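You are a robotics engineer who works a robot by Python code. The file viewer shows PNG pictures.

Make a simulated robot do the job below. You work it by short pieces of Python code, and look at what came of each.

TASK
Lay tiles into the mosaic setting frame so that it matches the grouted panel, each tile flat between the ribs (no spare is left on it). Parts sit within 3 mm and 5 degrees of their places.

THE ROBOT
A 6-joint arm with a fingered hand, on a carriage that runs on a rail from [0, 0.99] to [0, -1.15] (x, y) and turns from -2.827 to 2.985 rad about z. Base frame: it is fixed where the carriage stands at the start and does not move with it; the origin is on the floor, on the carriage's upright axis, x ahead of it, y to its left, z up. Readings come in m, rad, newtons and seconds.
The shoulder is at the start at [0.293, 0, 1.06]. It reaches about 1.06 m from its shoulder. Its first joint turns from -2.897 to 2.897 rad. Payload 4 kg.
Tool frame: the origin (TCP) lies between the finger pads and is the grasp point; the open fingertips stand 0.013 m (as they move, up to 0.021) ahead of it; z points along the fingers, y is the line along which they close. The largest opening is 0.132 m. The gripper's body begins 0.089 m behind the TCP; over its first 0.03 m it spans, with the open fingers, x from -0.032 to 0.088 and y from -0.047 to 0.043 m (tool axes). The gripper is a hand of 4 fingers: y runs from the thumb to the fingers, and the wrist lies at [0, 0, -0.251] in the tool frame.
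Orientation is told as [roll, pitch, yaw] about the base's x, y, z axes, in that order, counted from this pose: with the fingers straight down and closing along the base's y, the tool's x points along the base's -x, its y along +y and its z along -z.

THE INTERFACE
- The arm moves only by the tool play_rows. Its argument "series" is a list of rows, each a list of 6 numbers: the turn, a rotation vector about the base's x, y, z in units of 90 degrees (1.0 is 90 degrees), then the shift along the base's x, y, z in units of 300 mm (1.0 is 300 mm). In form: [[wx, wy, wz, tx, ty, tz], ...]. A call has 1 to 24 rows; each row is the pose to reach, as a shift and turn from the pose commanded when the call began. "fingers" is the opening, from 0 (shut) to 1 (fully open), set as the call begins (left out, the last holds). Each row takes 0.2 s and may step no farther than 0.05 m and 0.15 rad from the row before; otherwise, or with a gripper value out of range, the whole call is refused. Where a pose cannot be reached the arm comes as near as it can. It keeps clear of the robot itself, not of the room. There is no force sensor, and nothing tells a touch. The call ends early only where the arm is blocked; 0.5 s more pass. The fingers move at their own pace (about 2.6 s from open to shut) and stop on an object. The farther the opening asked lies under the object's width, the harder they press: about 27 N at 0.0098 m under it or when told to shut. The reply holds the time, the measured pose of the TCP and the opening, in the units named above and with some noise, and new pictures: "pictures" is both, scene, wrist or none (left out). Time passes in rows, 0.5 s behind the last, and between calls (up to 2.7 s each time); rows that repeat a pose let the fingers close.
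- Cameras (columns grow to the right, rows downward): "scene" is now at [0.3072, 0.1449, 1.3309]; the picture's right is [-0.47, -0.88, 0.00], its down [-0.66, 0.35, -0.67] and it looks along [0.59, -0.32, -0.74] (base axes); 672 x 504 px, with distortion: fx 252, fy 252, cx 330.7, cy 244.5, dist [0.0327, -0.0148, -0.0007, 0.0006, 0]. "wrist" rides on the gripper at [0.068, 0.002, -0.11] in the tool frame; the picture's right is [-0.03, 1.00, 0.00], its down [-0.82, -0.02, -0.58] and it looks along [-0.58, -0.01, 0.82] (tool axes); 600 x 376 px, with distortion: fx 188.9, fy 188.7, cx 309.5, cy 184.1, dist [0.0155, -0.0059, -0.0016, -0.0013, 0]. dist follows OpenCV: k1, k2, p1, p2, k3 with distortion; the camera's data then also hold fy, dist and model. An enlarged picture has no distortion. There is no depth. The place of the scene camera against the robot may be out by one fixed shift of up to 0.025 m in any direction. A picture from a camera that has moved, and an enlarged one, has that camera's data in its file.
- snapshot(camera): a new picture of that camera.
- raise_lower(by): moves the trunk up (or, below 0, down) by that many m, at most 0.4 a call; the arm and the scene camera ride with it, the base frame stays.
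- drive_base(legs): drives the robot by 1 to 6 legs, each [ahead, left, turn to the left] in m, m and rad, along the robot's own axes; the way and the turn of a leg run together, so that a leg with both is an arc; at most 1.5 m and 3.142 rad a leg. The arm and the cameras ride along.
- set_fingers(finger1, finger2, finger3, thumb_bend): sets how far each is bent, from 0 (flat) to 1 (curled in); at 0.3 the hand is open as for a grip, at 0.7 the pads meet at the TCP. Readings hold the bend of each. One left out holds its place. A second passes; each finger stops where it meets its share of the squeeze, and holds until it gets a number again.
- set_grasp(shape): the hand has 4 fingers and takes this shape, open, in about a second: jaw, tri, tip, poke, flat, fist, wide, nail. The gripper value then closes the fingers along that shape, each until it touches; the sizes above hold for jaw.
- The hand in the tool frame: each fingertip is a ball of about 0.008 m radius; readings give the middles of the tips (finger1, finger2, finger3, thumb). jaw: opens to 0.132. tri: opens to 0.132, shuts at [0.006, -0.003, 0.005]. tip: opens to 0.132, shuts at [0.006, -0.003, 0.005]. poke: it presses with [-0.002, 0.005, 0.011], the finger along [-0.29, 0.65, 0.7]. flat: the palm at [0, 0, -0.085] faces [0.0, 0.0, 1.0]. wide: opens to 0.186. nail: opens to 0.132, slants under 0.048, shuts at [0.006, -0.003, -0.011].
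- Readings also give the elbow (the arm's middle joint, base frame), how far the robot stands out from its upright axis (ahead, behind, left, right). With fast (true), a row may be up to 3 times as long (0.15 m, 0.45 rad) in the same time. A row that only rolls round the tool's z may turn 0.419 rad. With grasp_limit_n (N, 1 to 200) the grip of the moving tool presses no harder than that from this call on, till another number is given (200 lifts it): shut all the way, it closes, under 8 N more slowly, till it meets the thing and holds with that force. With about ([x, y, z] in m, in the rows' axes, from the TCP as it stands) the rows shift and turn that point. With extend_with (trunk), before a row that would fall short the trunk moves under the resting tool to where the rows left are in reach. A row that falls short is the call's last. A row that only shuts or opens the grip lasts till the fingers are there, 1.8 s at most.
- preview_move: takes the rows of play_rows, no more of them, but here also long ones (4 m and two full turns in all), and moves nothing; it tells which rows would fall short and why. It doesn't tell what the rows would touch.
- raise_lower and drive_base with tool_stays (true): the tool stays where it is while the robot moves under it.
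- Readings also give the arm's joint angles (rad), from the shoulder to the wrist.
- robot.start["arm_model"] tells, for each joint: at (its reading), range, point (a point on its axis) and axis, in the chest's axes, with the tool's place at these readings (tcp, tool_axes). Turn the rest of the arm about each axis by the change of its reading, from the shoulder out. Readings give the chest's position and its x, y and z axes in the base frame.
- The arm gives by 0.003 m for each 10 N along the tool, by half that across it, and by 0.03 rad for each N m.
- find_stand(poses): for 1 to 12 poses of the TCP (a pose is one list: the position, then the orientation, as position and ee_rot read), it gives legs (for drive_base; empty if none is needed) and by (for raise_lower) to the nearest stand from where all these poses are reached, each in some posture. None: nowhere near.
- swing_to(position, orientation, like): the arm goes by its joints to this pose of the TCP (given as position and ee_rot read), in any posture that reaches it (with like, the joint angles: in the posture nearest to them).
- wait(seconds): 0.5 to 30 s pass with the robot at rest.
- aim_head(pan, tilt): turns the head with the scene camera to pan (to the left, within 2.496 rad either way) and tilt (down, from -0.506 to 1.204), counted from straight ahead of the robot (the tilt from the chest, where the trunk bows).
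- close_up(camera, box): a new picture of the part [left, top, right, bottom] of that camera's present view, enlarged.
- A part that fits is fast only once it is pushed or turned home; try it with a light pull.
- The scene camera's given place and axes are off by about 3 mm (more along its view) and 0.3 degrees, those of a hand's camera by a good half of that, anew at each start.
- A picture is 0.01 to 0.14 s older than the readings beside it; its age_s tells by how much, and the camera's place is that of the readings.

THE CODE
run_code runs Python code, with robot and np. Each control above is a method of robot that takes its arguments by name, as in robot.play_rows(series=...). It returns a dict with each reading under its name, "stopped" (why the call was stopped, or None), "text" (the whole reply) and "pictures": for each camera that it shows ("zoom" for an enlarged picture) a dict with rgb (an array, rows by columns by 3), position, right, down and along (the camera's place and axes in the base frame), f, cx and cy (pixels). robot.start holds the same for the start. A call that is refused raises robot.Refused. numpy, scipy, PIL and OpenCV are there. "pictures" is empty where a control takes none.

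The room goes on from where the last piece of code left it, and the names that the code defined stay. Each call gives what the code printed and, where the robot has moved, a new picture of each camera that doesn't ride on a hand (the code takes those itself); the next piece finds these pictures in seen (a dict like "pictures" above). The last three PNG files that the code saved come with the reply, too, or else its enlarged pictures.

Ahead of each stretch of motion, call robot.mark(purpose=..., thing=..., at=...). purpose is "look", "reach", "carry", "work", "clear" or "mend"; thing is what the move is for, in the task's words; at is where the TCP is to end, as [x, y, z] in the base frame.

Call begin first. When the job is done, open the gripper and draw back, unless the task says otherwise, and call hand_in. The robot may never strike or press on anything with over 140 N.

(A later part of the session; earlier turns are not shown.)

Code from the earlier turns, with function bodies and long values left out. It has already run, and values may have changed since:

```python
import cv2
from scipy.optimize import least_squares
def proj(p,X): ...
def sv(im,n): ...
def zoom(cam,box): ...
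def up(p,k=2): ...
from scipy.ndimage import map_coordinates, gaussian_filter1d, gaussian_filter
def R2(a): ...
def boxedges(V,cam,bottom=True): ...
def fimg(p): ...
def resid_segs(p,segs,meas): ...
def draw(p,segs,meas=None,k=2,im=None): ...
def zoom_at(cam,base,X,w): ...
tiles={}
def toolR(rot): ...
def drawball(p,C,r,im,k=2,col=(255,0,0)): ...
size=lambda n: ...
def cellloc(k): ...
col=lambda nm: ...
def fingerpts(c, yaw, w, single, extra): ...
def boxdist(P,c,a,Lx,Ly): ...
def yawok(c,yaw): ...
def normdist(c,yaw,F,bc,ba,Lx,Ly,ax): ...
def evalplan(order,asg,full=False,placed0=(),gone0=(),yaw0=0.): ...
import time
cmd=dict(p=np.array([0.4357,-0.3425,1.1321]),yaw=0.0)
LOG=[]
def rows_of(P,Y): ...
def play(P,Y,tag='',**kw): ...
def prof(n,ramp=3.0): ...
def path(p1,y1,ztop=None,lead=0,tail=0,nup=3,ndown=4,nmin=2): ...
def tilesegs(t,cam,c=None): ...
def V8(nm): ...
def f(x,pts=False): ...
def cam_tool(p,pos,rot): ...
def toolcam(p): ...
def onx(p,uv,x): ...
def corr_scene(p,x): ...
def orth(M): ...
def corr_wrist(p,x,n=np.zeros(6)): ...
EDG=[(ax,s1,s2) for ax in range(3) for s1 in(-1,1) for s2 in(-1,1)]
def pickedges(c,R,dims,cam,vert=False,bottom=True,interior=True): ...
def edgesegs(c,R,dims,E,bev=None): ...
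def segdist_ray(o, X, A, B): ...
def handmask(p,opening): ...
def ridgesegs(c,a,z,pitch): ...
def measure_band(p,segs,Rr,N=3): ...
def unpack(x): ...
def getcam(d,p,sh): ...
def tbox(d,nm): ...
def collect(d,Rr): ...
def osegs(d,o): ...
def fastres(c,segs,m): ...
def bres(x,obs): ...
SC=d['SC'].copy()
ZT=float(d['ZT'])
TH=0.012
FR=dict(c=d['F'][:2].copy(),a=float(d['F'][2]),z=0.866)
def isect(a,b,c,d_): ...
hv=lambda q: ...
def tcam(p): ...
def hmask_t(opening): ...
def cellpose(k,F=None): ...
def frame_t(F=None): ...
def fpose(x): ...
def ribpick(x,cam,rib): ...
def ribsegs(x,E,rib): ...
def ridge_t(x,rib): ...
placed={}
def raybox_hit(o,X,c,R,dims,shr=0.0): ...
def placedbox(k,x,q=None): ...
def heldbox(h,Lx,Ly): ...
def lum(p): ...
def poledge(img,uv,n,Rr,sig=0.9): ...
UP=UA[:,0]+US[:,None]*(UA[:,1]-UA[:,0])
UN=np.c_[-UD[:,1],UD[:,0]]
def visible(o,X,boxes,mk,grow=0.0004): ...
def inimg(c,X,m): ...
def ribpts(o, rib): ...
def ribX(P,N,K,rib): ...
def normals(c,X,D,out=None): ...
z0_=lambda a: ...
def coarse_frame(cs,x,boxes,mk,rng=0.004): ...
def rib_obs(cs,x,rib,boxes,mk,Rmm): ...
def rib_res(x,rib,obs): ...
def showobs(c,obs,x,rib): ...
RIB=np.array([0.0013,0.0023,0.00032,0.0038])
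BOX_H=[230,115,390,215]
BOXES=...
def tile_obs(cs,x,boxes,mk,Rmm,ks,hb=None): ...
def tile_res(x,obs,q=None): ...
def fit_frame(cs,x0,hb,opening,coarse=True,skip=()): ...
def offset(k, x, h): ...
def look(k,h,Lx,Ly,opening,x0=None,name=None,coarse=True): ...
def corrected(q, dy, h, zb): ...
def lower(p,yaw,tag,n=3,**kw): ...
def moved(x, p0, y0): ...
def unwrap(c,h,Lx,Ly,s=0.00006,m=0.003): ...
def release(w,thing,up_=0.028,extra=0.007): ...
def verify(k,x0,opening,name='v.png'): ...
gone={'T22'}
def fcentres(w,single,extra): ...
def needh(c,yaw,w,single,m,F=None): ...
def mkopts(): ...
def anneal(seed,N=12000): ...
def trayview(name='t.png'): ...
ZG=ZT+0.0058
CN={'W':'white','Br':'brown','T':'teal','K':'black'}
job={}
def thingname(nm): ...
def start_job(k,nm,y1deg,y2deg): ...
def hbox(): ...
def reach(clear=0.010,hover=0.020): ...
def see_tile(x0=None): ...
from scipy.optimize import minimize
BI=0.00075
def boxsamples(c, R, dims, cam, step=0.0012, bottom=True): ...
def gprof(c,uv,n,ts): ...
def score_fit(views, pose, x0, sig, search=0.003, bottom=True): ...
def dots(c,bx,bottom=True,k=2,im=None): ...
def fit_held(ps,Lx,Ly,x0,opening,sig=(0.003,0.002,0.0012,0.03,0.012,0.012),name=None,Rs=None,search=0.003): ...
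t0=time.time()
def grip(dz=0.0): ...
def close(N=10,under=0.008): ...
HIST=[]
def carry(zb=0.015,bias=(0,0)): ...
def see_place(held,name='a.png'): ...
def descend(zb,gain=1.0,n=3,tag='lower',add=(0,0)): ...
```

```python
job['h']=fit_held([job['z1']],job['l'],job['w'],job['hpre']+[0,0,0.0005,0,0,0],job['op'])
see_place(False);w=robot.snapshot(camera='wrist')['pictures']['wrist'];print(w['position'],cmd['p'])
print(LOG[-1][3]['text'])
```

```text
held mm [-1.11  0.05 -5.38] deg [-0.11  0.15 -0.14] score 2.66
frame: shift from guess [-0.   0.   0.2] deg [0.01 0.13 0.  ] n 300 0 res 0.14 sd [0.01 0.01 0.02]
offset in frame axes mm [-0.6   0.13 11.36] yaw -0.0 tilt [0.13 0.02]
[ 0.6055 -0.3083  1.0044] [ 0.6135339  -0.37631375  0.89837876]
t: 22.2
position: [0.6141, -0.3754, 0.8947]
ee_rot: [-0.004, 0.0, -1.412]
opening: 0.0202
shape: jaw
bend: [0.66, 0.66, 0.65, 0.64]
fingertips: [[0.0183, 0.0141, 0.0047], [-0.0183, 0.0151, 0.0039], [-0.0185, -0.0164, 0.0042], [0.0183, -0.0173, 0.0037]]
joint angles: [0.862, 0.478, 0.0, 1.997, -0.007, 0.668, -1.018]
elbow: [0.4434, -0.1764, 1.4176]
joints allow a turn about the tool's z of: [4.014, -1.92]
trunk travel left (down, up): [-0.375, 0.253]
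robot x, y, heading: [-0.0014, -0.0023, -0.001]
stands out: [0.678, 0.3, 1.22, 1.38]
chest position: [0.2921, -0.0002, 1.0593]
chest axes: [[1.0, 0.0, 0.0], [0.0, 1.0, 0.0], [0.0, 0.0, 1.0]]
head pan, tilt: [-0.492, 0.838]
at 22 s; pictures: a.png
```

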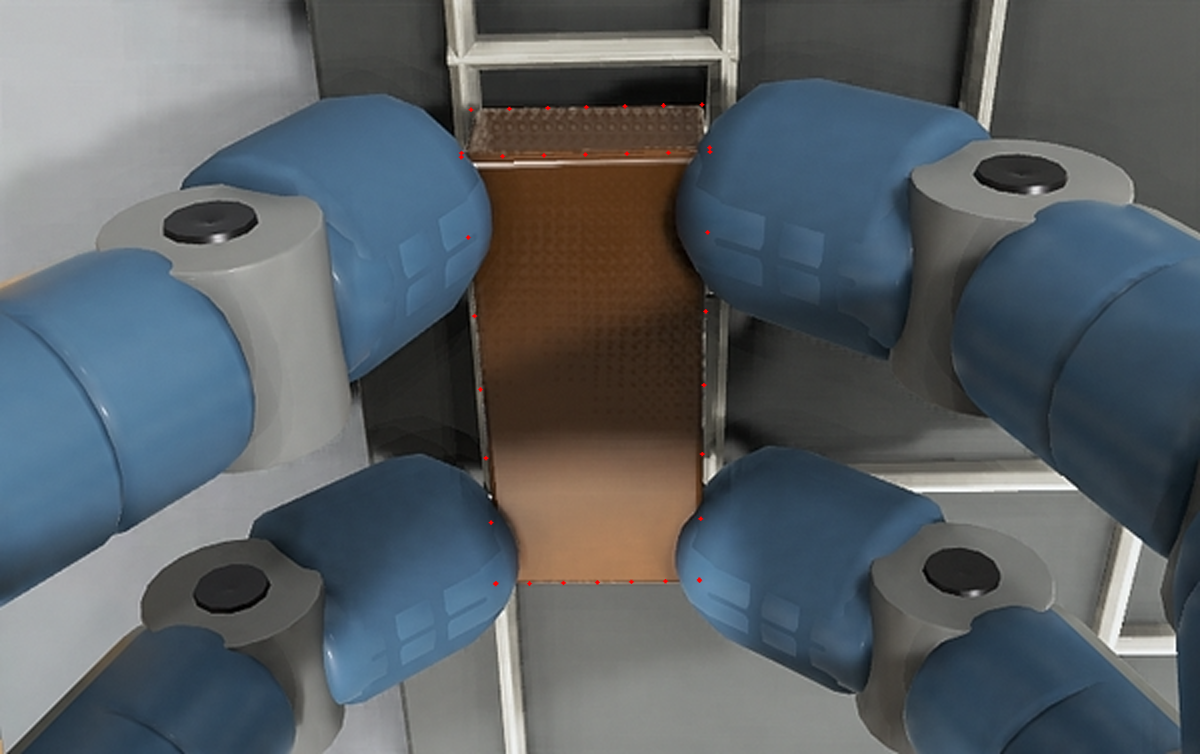

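```python
def fit_frame(cs,x0,hb,opening,coarse=True,skip=()):
    mk=hmask_t(opening);x=np.array(x0,float);ks=[k for k in placed if k not in skip]
    bxs=lambda x:[placedbox(k,x) for k in placed]+list(hb)
    if coarse: x=coarse_frame(cs,x,bxs(x),mk)
    for Rmm in(2.0,1.6,1.2,0.8,0.6):
        xp=np.r_[x[:4],x0[4:]]
        ro=rib_obs(cs,x,RIB,bxs(x),mk,Rmm)
        sol=least_squares(lambda v:np.r_[rib_res(v,RIB,ro),(v-xp)/[.003,.003,.003,.01,.004,.004]],x,loss='soft_l1',f_scale=0.4,x_scale=1e-3);x=sol.x
    nr=len(sol.fun)-6;sd=np.sqrt(np.diag(np.linalg.inv(sol.jac.T@sol.jac)))*0.5
    print('frame: shift from guess',((x-x0)[:3]*1000).round(1),'deg',np.degrees((x-x0)[3:]).round(2),'n',nr,'res',np.median(abs(sol.fun[:nr])).round(2),'sd',(sd[:3]*1000).round(2))
    return x,ro,[]
r=descend(0.0045);see_place(False)
```

```text
step mm [ 0.61 -0.04 -6.86] 0.0
lower t 22.9 n 3 err mm [ 1.7 -0.3 -0.7] rot [-0.002 -0.002] -0.001 open 0.0202 stop None
frame: shift from guess [-0.7 -0.6 -1.7] deg [0.03 0.75 0.28] n 283 res 0.52 sd [0.02 0.02 0.03]
offset in frame axes mm [ 0.63 -0.6   7.34] yaw -0.03 tilt [0.88 0.3 ]
at 23 s; pictures: scene, a.png
```

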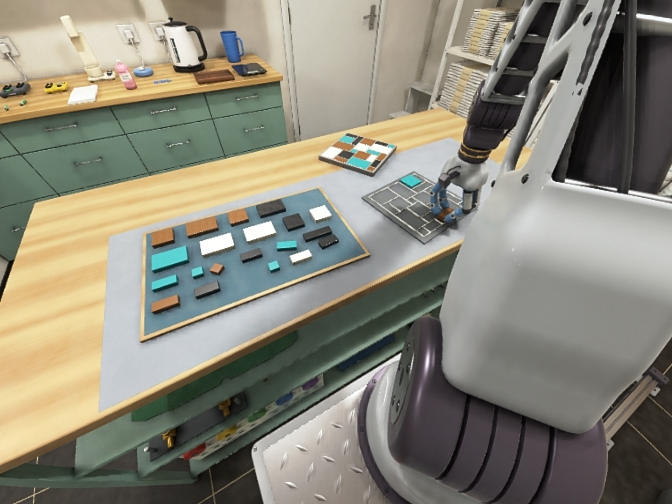

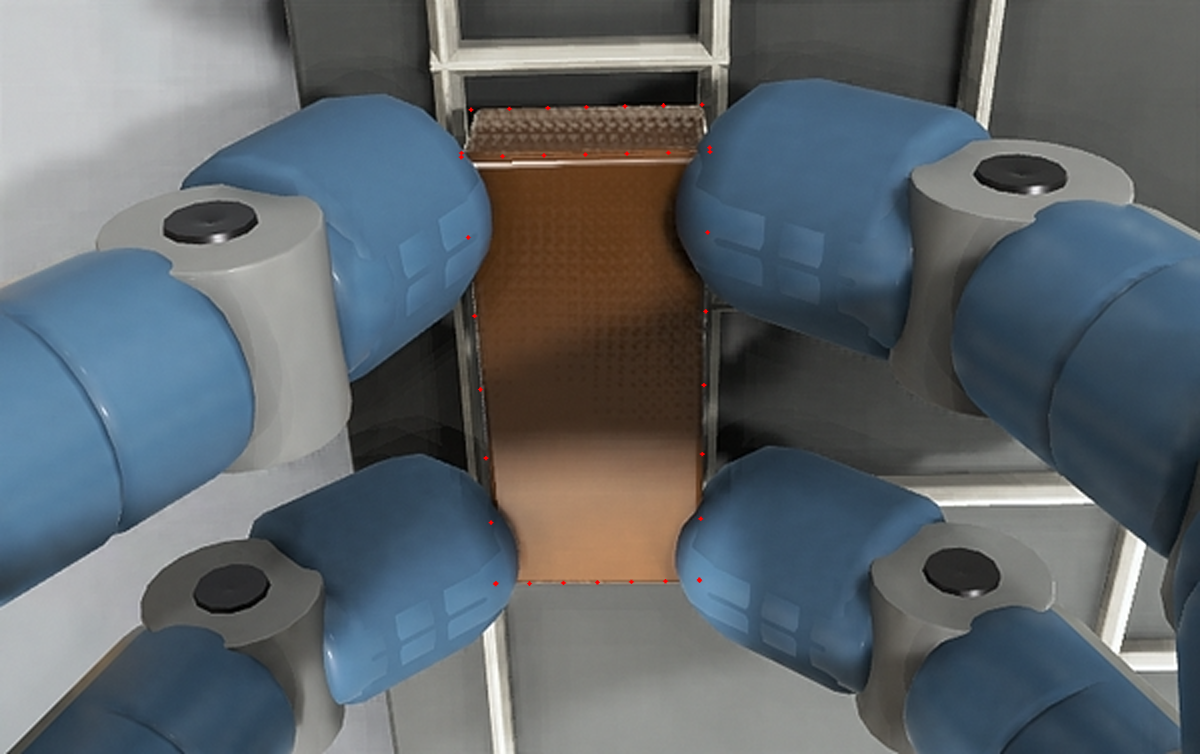

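```python
def coarse_frame(cs,x,boxes,mk,rng=0.004):
    c0,R=fpose(x);X=np.c_[UP,np.full(len(UP),RIB[3]-0.0004)]@R.T+c0
    ok=visible(cs[0]['position'],X,boxes,mk,0.0008);X=X[ok];ax=np.abs(UN[ok,0])>0.5
    ds=np.arange(-rng,rng+1e-9,0.0002);dz=np.arange(-0.005,0.00501,0.0004);sc=np.zeros((2,len(dz),len(ds)))
    for c in cs:
        _,ii=inimg(c,X,25)
        if '_b' not in c: L=np.log(lum(c)+15);c['_b']=gaussian_filter(L,2.5)-gaussian_filter(L,12)
        for a,sel in((0,ax&ii),(1,~ax&ii)):
            if sel.sum()==0: continue
            uv=proj(c,X[sel][:,None,None]+dz[None,:,None,None]*R[:,2]+ds[None,None,:,None]*R[:,a]);sc[a]+=map_coordinates(c['_b'],[uv[...,1],uv[...,0]],order=1,mode='nearest').sum(0)
    tot=sc.max(2).sum(0);j=(tot-0.02*abs(tot.max())*(dz/0.005)**2).argmax();x=x.copy();x[:3]+=R[:,0]*ds[sc[0,j].argmax()]+R[:,1]*ds[sc[1,j].argmax()]+R[:,2]*dz[j];return x
job['x']=HIST[-2][4];job['pose']=(HIST[-2][2],HIST[-2][3]);HIST.pop();see_place(False)
```

```text
frame: shift from guess [-0.6 -0.6 -3.1] deg [ 0.02 -0.02  0.07] n 294 res 0.14 sd [0.01 0.01 0.02]
offset in frame axes mm [ 0.58 -0.52  7.56] yaw -0.02 tilt [0.11 0.09]
at 23 s; pictures: a.png
```

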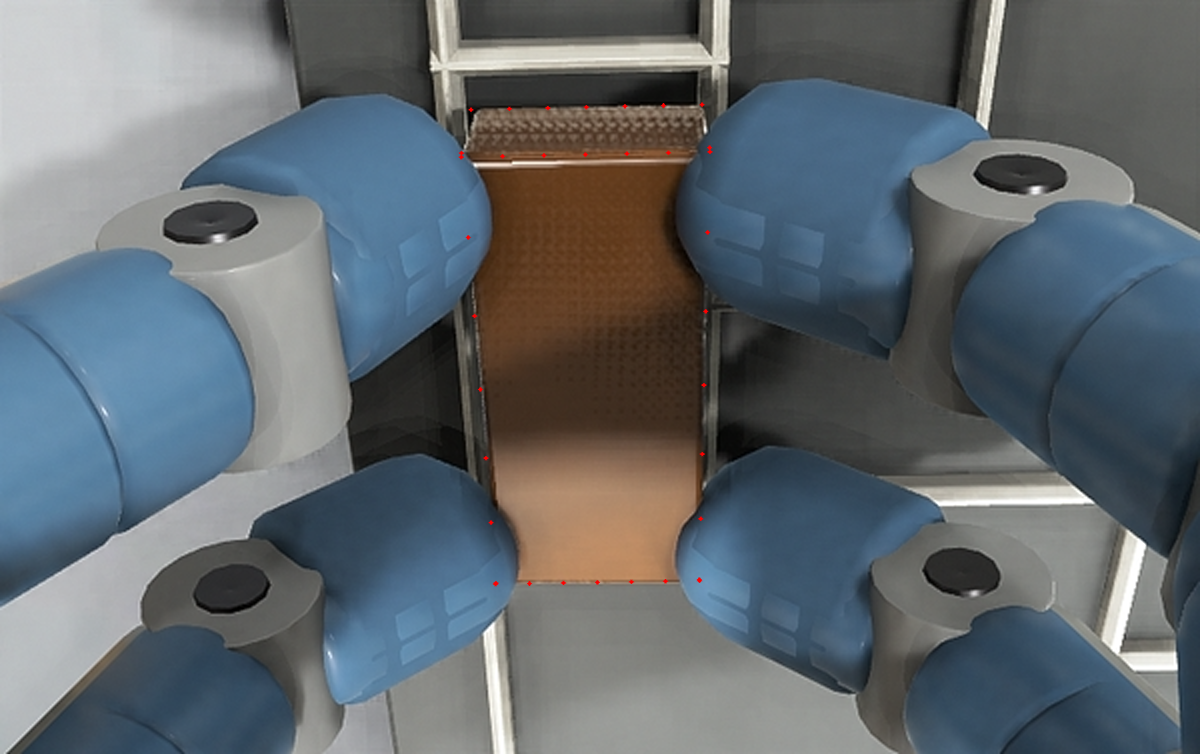

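```python
def verify(name='v.png'):
    k=job['k'];op=job['w']+0.007;placed[k]=np.zeros(3);cs=[tcam(zoom('wrist',b_)) for b_ in BOXES]
    x,ro,to=fit_frame(cs,moved(job['x'],*job['pose']),[],op,True);mk=hmask_t(op);job.update(x=x,pose=(cmd['p'].copy(),cmd['yaw']))
    HIST.append((k,'up',cmd['p'].copy(),cmd['yaw'],x.copy(),LOG[-1][3]['joint angles']))
    bx=placedbox(k,x);hz=tcam(zoom_at('wrist',tcam(robot.snapshot(camera='wrist')['pictures']['wrist']),bx[0],140 if max(bx[2])<0.06 else 180))
    oth=[placedbox(m,x) for m in placed if m!=k]
    q,s=score_fit([(hz,lambda X:visible(hz['position'],X,oth,mk))],lambda v:placedbox(k,x,v),np.zeros(3),(0.0007,0.0007,0.015),0.0012,bottom=False)
    placed[k]=q;gone.add(job['nm']);print('cell',k,'tile at mm',(q[:2]*1000).round(2),'deg',np.degrees(q[2]).round(2),'score',round(s,2))
    sv(dots(hz,placedbox(k,x),False),name);sceneview(k,'s.png')
def sceneview(k,name,wd=70):
    base=corr_scene(robot.snapshot(camera='scene')['pictures']['scene'],SC);c,a,nx,ny=cellpose(k)
    zc=corr_scene(zoom_at('scene',base,np.r_[c,0.878],wd),SC);sv(up(zc,1.5),name)
r=descend(0.0002,0.8,n=2,tag='seat');see_place(False)
q=job['off'][0]
if abs(q[:2]).max()<0.001 and q[2]<0.0025:
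    r=release(job['w'],job['thing']);verify()
```

```text
step mm [-0.52  0.34 -7.36] 0.01
seat t 23.6 n 2 err mm [ 1.5  0.6 -0.9] rot [-0.004  0.   ] -0.001 open 0.0205 stop None
frame: shift from guess [ 0.7 -0.1  0.2] deg [ 0.05  0.01 -0.  ] n 278 res 0.13 sd [0.01 0.01 0.02]
offset in frame axes mm [0.19 0.71 0.03] yaw -0.05 tilt [0.12 0.08]
release t 25.4 n 4 err mm [ 0.9 -0.1  1.9] rot [-0.002 -0.002] -0.001 open 0.0263 stop None
frame: shift from guess [-0.5  0.4 -0.2] deg [-0.04 -0.02  0.04] n 354 res 0.13 sd [0.01 0.01 0.02]
cell 20 tile at mm [0.59 0.79] deg 0.44 score 2.11
at 25 s; pictures: scene, a.png, v.png, s.png
```

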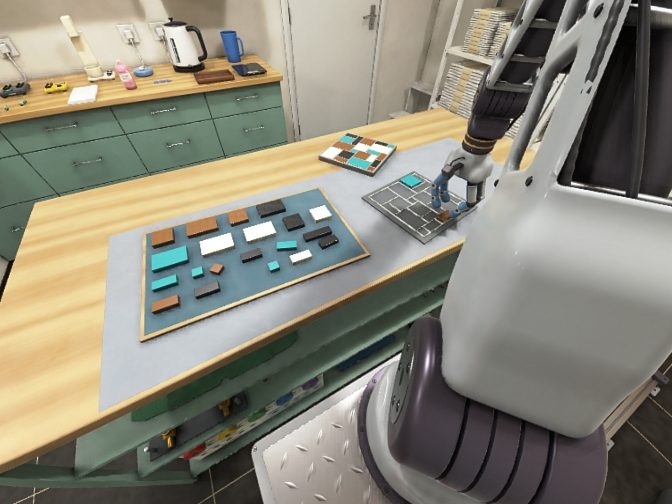

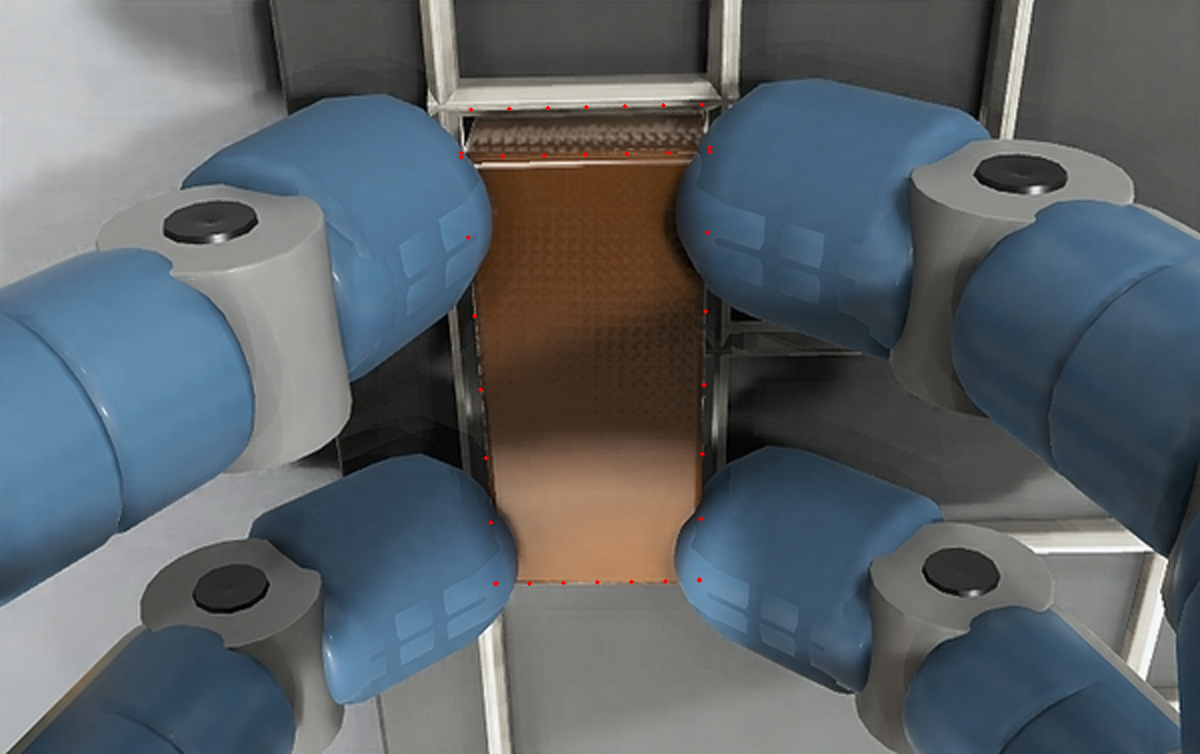

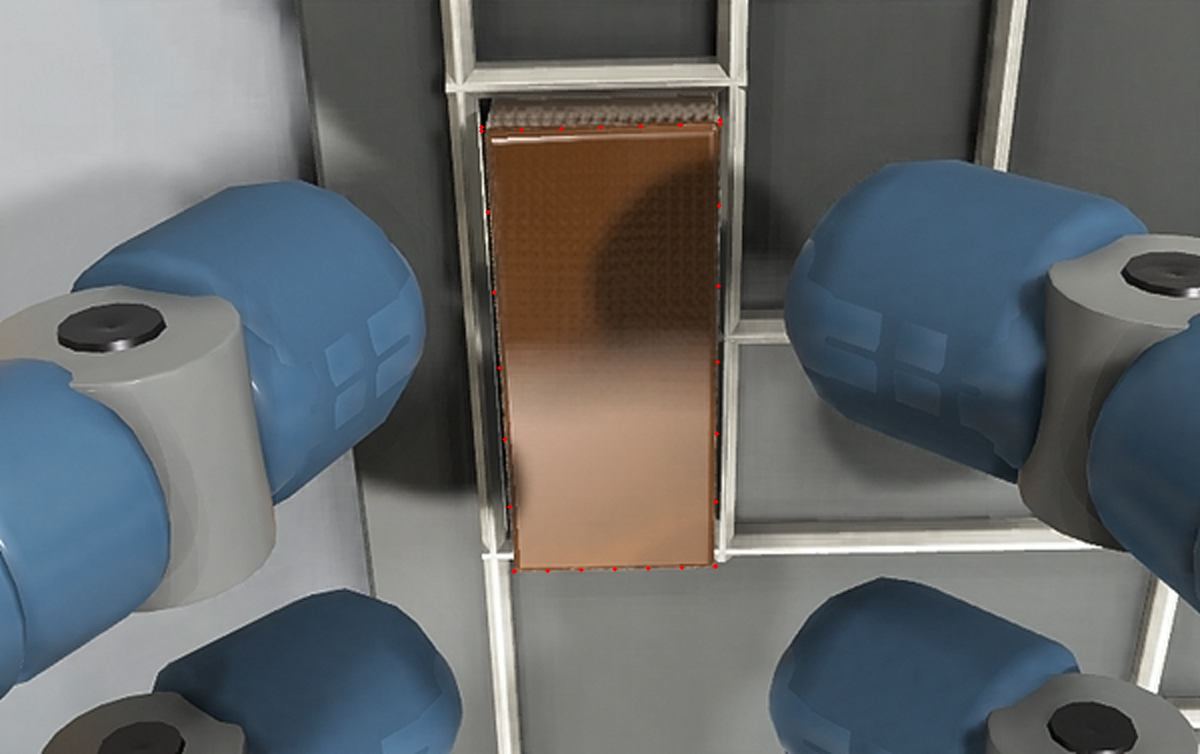

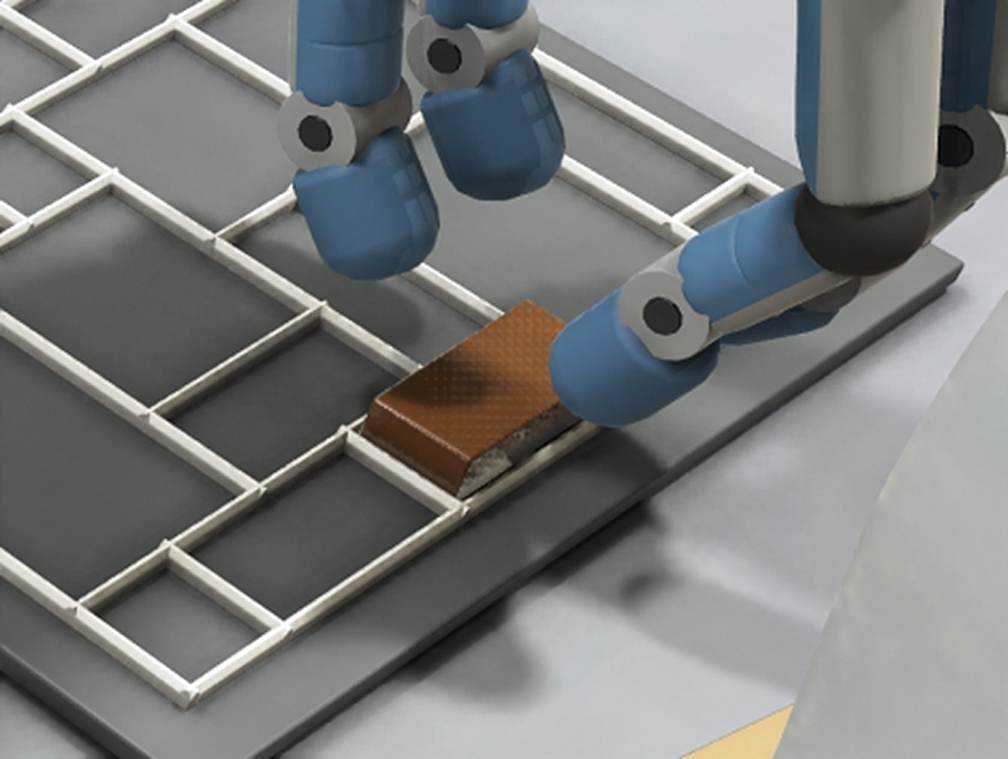

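```python
def path(p1,y1,ztop=None,lead=0,tail=0,nup=3,ndown=4,nmin=2):
    p0,y0=cmd['p'],cmd['yaw'];p1=np.array(p1,float);dn=np.array([0.12,0.42,0.74,0.93,1.0])
    for n in range(nmin,25-lead-tail):
        s=np.r_[np.zeros(lead),prof(n,3.5),np.ones(tail)];N=len(s)
        if N<8: continue
        P=p0+s[:,None]*(p1-p0);Y=y0+s*(y1-y0)
        u=np.r_[prof(nup),np.ones(N-nup)] if lead==0 else np.r_[[0.22,0.62,0.92],np.ones(N-3)];d=np.r_[np.zeros(N-5),dn]
        P[:,2]=p0[2]+u*(ztop-p0[2])+d*(p1[2]-ztop)
        if np.linalg.norm(np.diff(np.vstack([p0,P]),axis=0),axis=1).max()<0.0485 and np.abs(np.diff(np.r_[y0,Y])).max()<0.146: return P,Y
    raise RuntimeError('too long')
def ok_hover():
    h=job['h'];return np.abs(h[:2]-job['g']).max()<0.004 and abs(h[3])<0.04 and SCORE[-1]>1.6
SCORE=[]
def fit_held(ps,Lx,Ly,x0,opening,sig=(0.003,0.002,0.0012,0.03,0.012,0.012),name=None,Rs=None,search=0.003):
    mk=hmask_t(opening);cs=[tcam(p) for p in ps]
    x,s=score_fit([(c,lambda X:mk(X,None)) for c in cs],lambda x:heldbox(x,Lx,Ly),x0,sig,search);SCORE.append(s)
    print('held mm',(x[:3]*1000).round(2),'deg',np.degrees(x[3:]).round(2),'score',round(s,2))
    if name: sv(dots(cs[-1],heldbox(x,Lx,Ly)),name)
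    return x
def see_tile(x0=None):
    x0=np.r_[job['g'],ZT-cmd['p'][2],0,0,0] if x0 is None else x0
    base=tcam(robot.snapshot(camera='wrist')['pictures']['wrist']);hz=zoom_at('wrist',base,x0[:3],200 if max(job['w'],job['l'])>0.06 else 160)
    job['h']=fit_held([hz],job['l'],job['w'],x0,job['open'],sig=(0.005,0.005,0.002,0.08,0.002,0.002),name='h.png',search=0.004)
start_job(16,'K12a',-93,-171);r=reach()
if ok_hover(): r=grip();r=close()
```

```text
reach t 28.7 n 14 err mm [ 2.1 -1.2  0.1] rot [-0.002  0.002] -0.002 open 0.0304 stop None
held mm [ -2.03  -0.38 -26.04] deg [-0.34  0.    0.01] score 2.54
down t 29.7 n 3 err mm [ 2.4  0.4 -0.2] rot [-0.002  0.002] 0.004 open 0.0304 stop None
held mm [ 0.08  0.98 -6.04] deg [-0.29  0.    0.01] score 2.5
close t 31.0 n 1 err mm [ 2.6  0.3 -0.2] rot [-0.002  0.002] 0.004 open 0.0174 stop None
[[0.018, 0.0168, 0.0048], [-0.0174, 0.0158, 0.005], [-0.0183, -0.0151, 0.0049], [0.0179, -0.0156, 0.005]]
held mm [-0.44  1.55 -4.59] deg [-0.22  0.03 -0.13] score 2.61
at 31 s; pictures: scene, h.png, a.png, b.png
```

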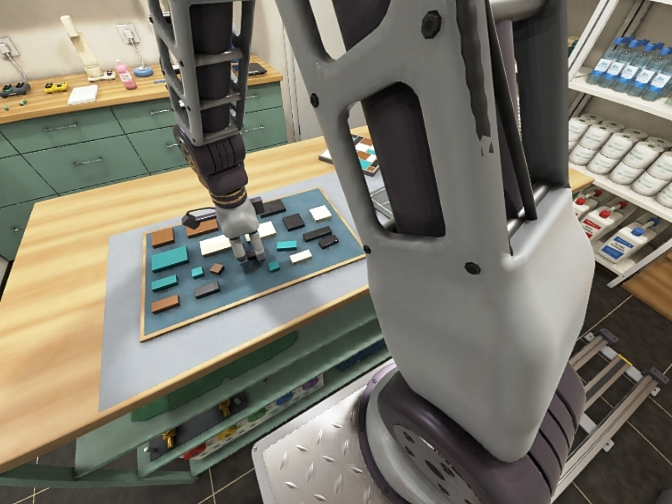

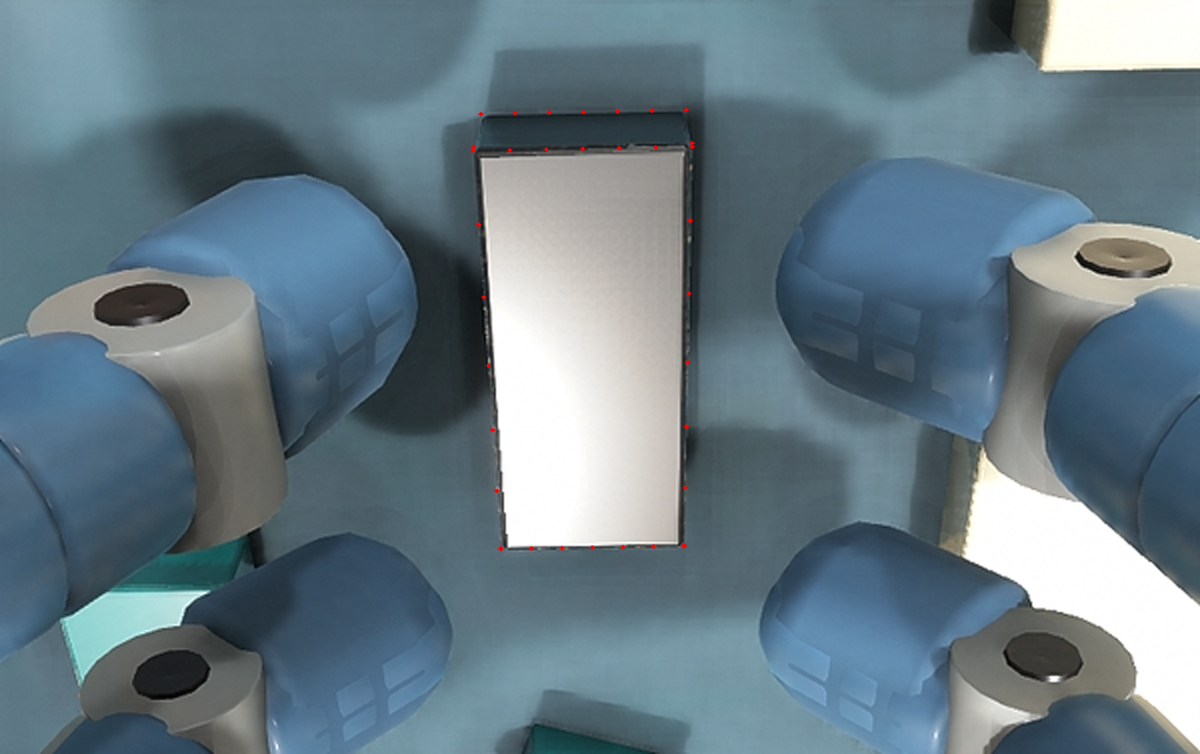

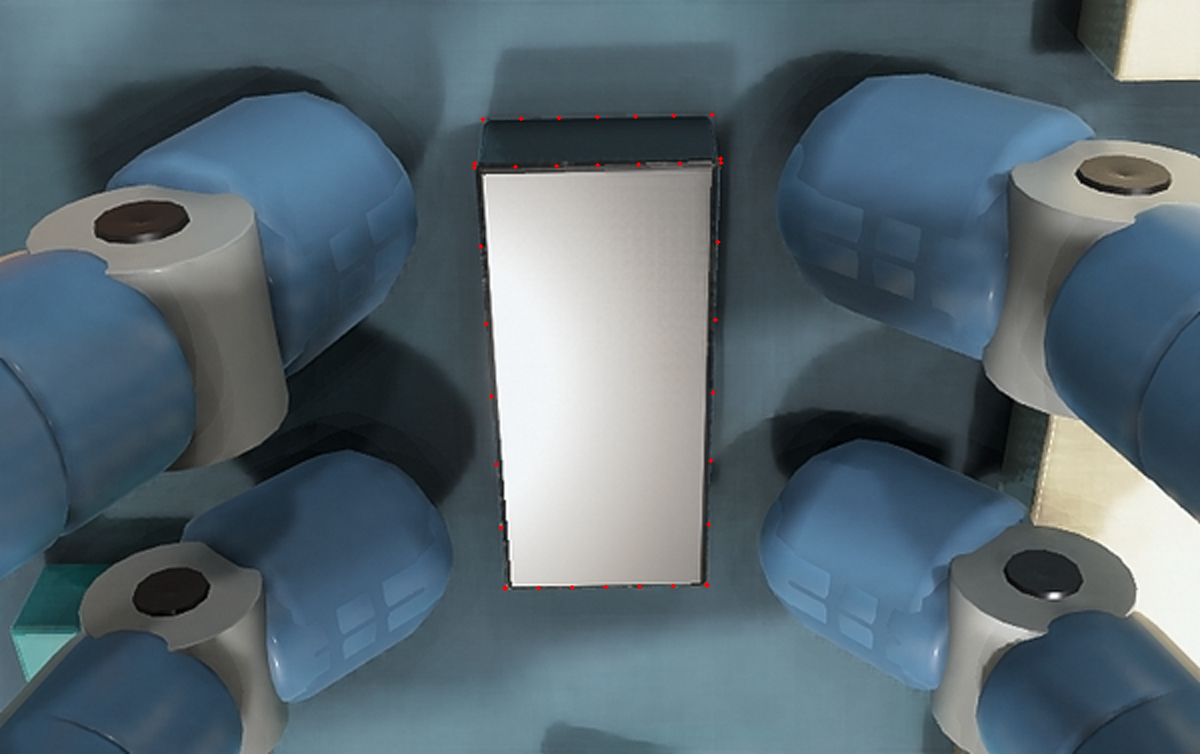

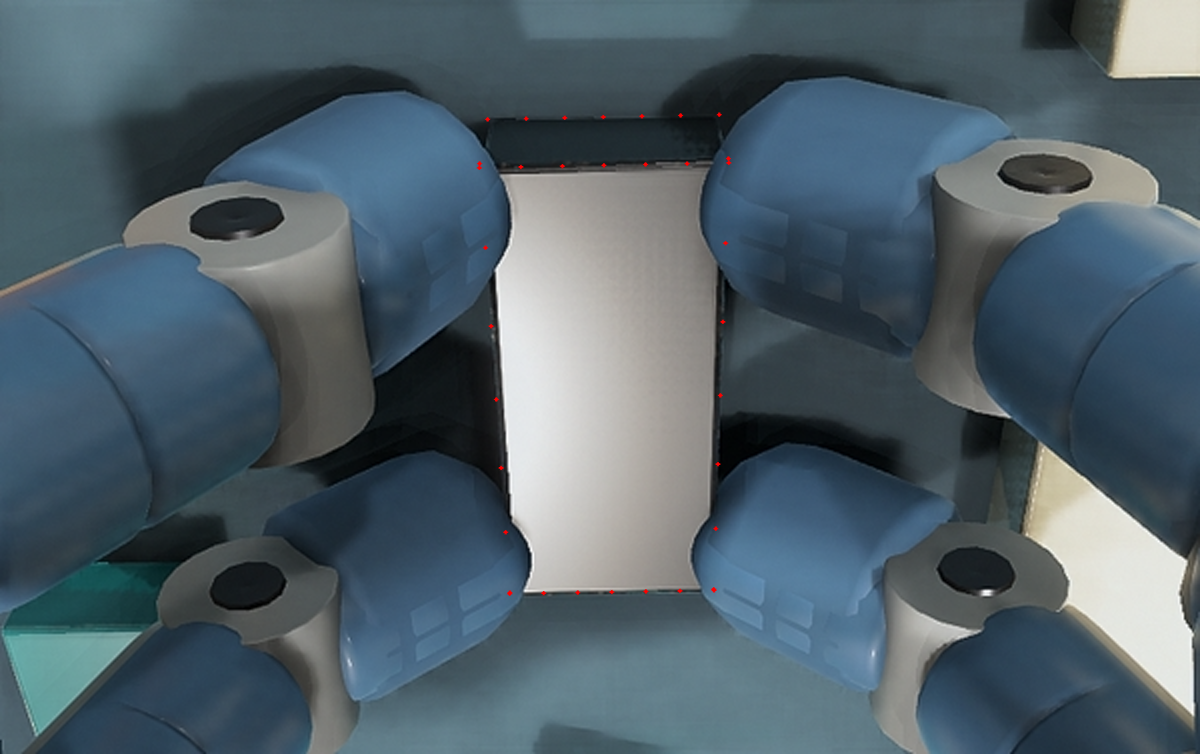

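```python
def carry(zb=0.015,bias=(0,0)):
    h=job['h'];c,a,_,_=cellpose(job['k']);yaw=job['y2']-h[3];z=FR['z']+zb+TH-h[2]
    tgt=np.r_[c-R2(yaw)@h[:2]+bias,z];P,Y=path(tgt,yaw,ztop=0.925,lead=1,tail=2)
    pv=robot.preview_move(series=rows_of(P,Y))
    if not pv['text'].startswith('every row'): print(pv['text']);raise RuntimeError('preview')
    robot.mark(purpose='carry',thing=job['thing'],at=[float(v) for v in tgt-[0,0,zb]])
    r=play(P,Y,'carry');job['x']=frame_t();job['pose']=(cmd['p'].copy(),cmd['yaw']);see_place(False);return r
r=carry()
```

```text
carry t 35.1 n 19 err mm [ 2.3 -1.5 -0.5] rot [-0.004 -0.004] 0.002 open 0.0174 stop None
frame: shift from guess [0.3 0.5 0.5] deg [-0.09  0.19  0.1 ] n 252 res 0.14 sd [0.01 0.01 0.02]
offset in frame axes mm [ 0.41  0.34 14.27] yaw 0.09 tilt [ 0.24 -0.16]
at 35 s; pictures: scene, a.png
```

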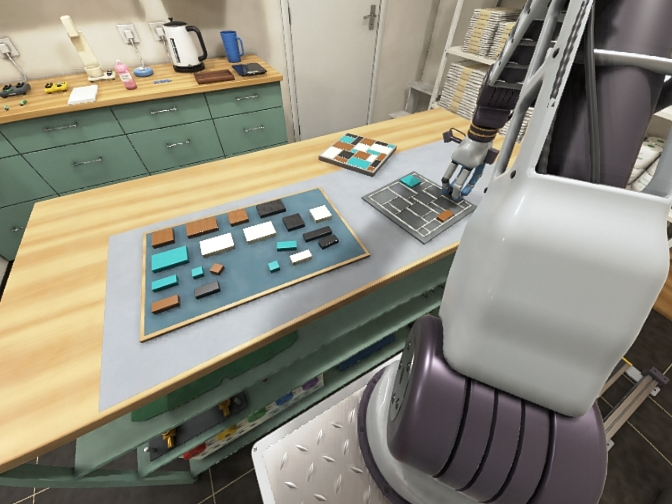

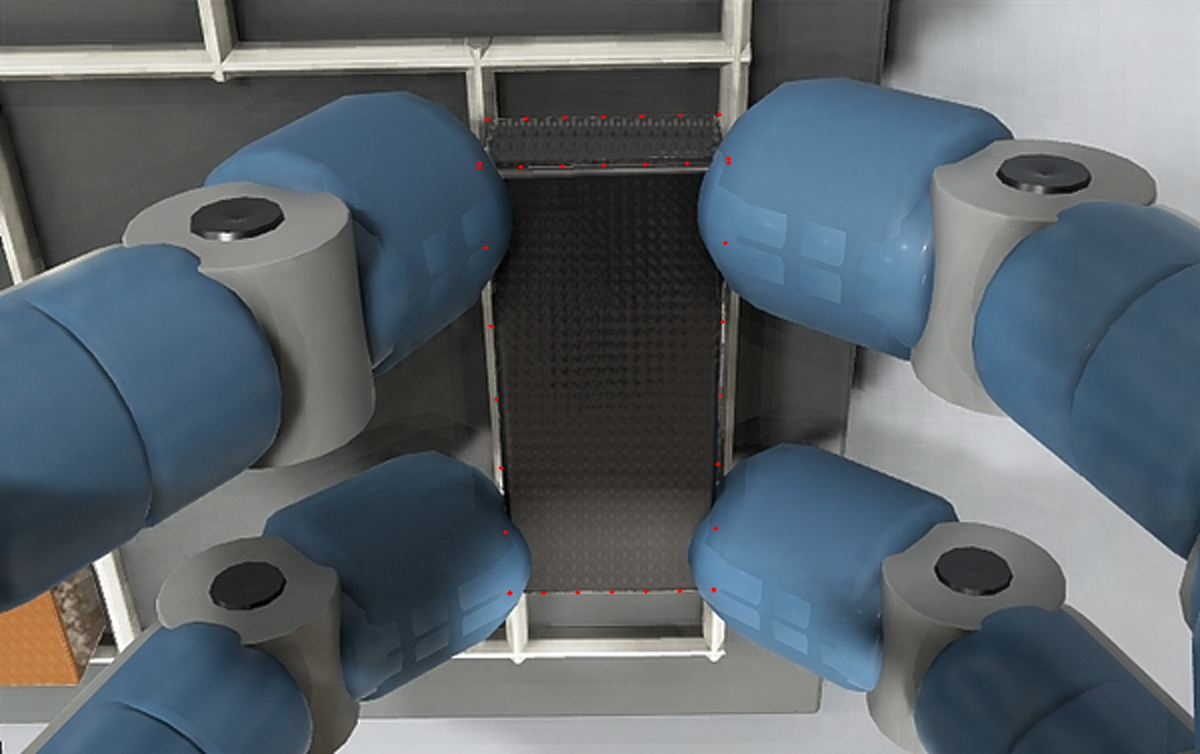

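```python
def seat(gain=0.8,n=4,zb=0.0003):
    r=descend(zb,gain,n=n,tag='seat');see_place(False);q,dy,_=job['off']
    if abs(q[:2]).max()<0.0012 and q[2]<zb+0.0018:
        release(job['w'],job['thing']);verify();return True
    print('NOT released');return False
seat()
```

```text
step mm [ -0.28  -0.32 -13.97] -0.07
seat t 36.4 n 4 err mm [ 1.3 -2.  -0.2] rot [-0.004 -0.004] 0.005 open 0.0174 stop None
frame: shift from guess [-1.   0.4 -0.1] deg [-0.1  -0.01 -0.03] n 248 res 0.14 sd [0.01 0.01 0.02]
offset in frame axes mm [-0.79  0.46  0.43] yaw 0.11 tilt [ 0.21 -0.15]
release t 38.5 n 4 err mm [ 2.2 -1.7  0.7] rot [-0.004 -0.002] 0.005 open 0.0276 stop None
frame: shift from guess [ 0.3 -0.9  0.1] deg [ 0.01 -0.07 -0.01] n 295 res 0.12 sd [0.01 0.01 0.03]
cell 16 tile at mm [-0.53  0.14] deg -0.2 score 2.0
at 38 s; pictures: scene, a.png, v.png, s.png
```

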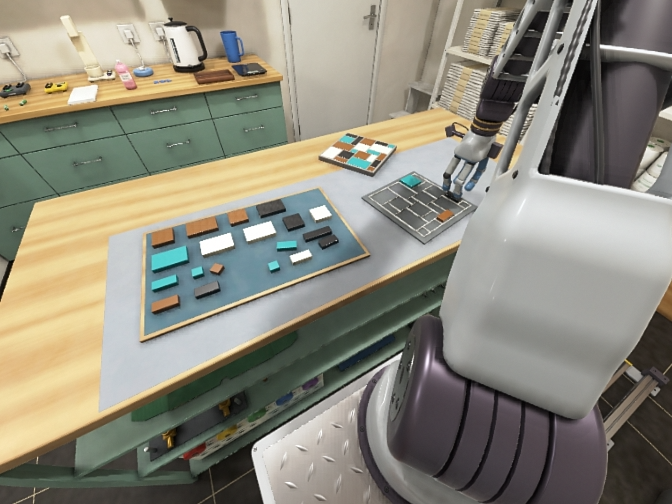

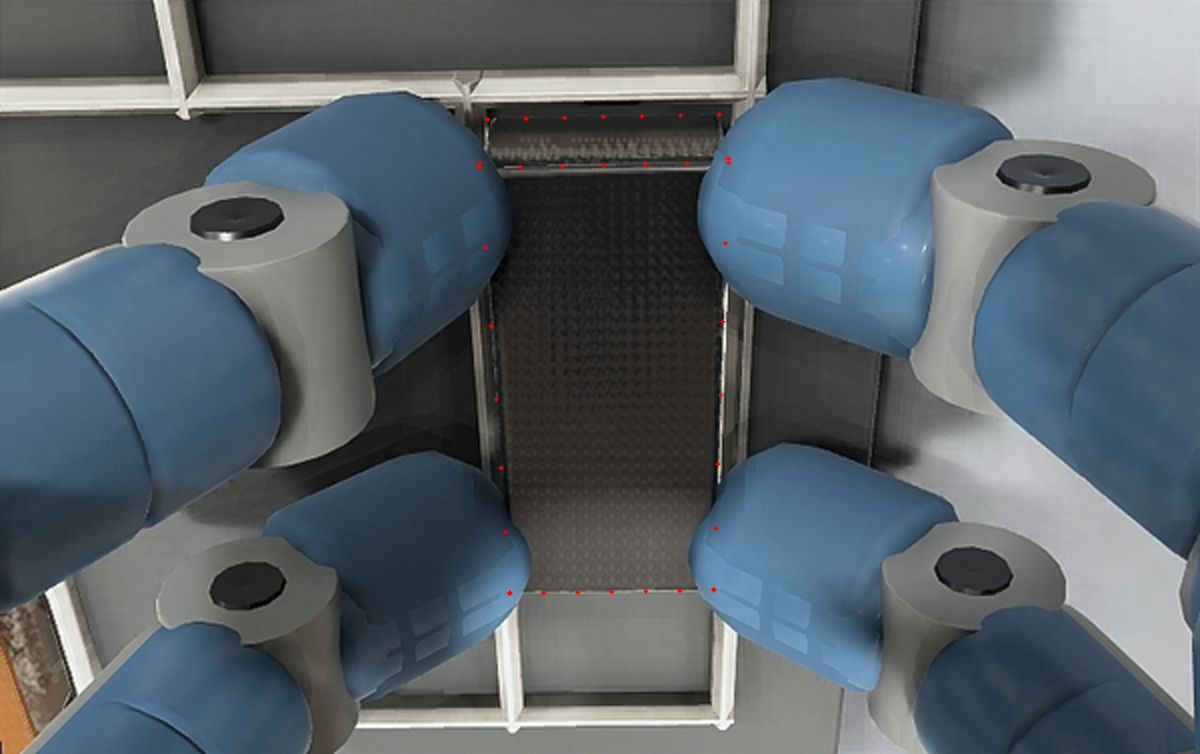

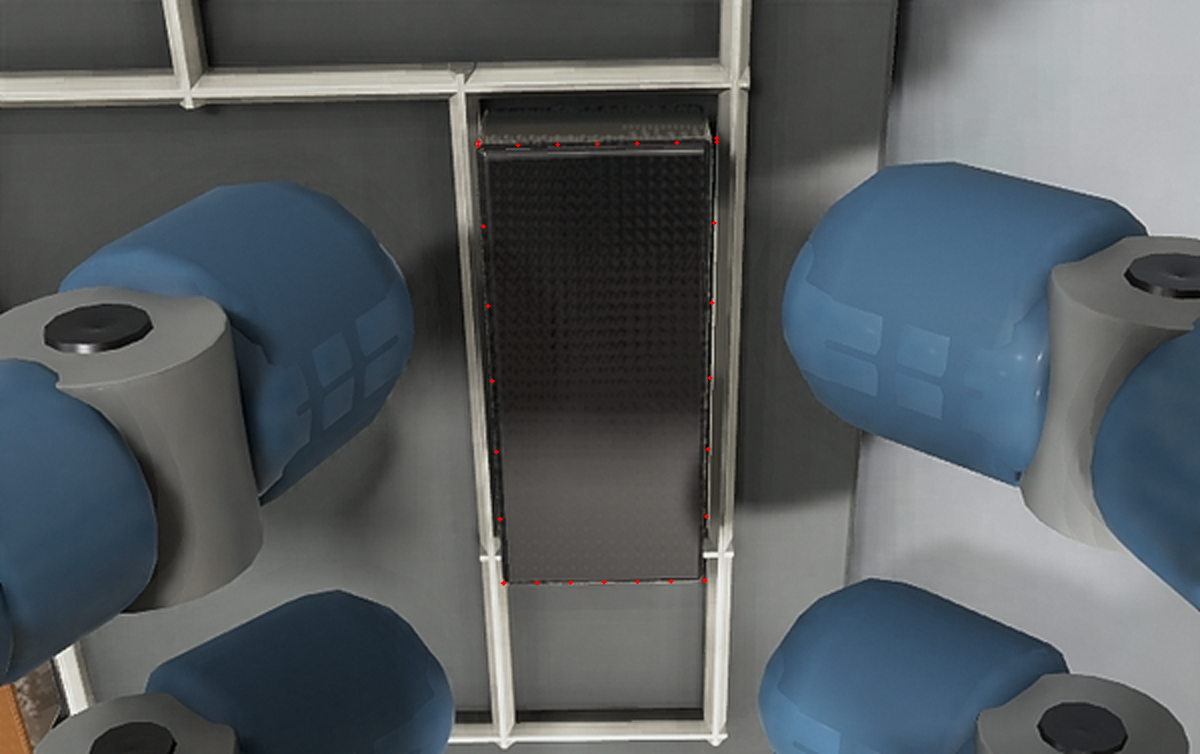

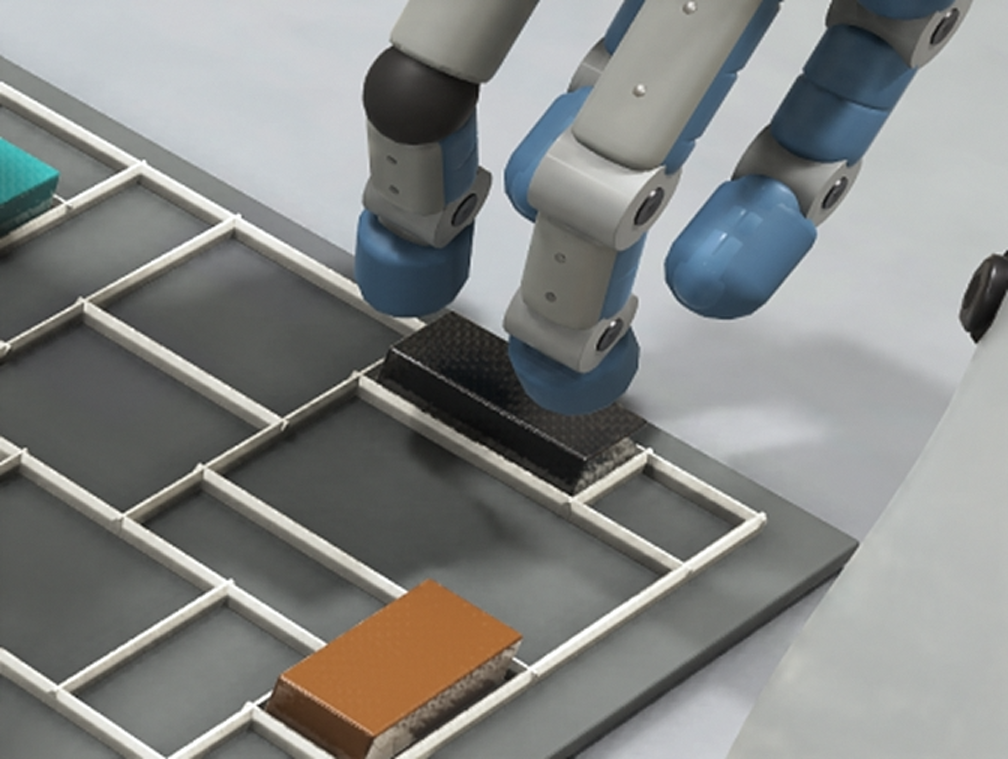

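```python
def fetch(k,nm,y1,y2,clear=0.010,dz=0.0,**kw):
    start_job(k,nm,y1,y2);reach(clear)
    if not ok_hover(): print('STOP at hover');return False
    grip(dz);close();h=job['h']
    if abs(job['op']-job['w']+0.002)>0.004 and not job['single'] or SCORE[-1]<1.6 or abs(h[2]-job['hpre'][2])>0.003: print('STOP after close');return False
    carry(**kw);return True
fetch(10,'Br22b',-183,-171)
```

```text
reach t 42.2 n 16 err mm [ 2.4 -0.7  1.2] rot [-0.003  0.002] 0.001 open 0.0553 stop None
held mm [ -0.88   2.99 -25.99] deg [-0.15 -0.    0.01] score 2.01
down t 43.1 n 3 err mm [0.2 0.5 1. ] rot [-0.003  0.002] 0.004 open 0.0553 stop None
held mm [-0.69 -0.76 -5.72] deg [-0.15  0.   -0.01] score 2.13
close t 44.4 n 1 err mm [0.1 0.5 1. ] rot [-0.003  0.002] 0.004 open 0.0419 stop None
[[0.0188, 0.0294, 0.0045], [-0.0176, 0.0294, 0.0052], [-0.0181, -0.0278, 0.0053], [0.0183, -0.0279, 0.0044]]
held mm [-0.84  1.47 -5.04] deg [-0.44  0.01 -0.2 ] score 2.1
carry t 48.5 n 19 err mm [ 2.   0.9 -0.4] rot [0.004 0.004] -0.005 open 0.0423 stop None
frame: shift from guess [1.2 1.7 1.2] deg [ 0.27 -0.19 -0.13] n 285 res 0.14 sd [0.01 0.01 0.02]
offset in frame axes mm [ 0.78  1.72 14.07] yaw -0.27 tilt [0.07 0.2 ]
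at 49 s; pictures: scene, h.png, b.png, a.png
```

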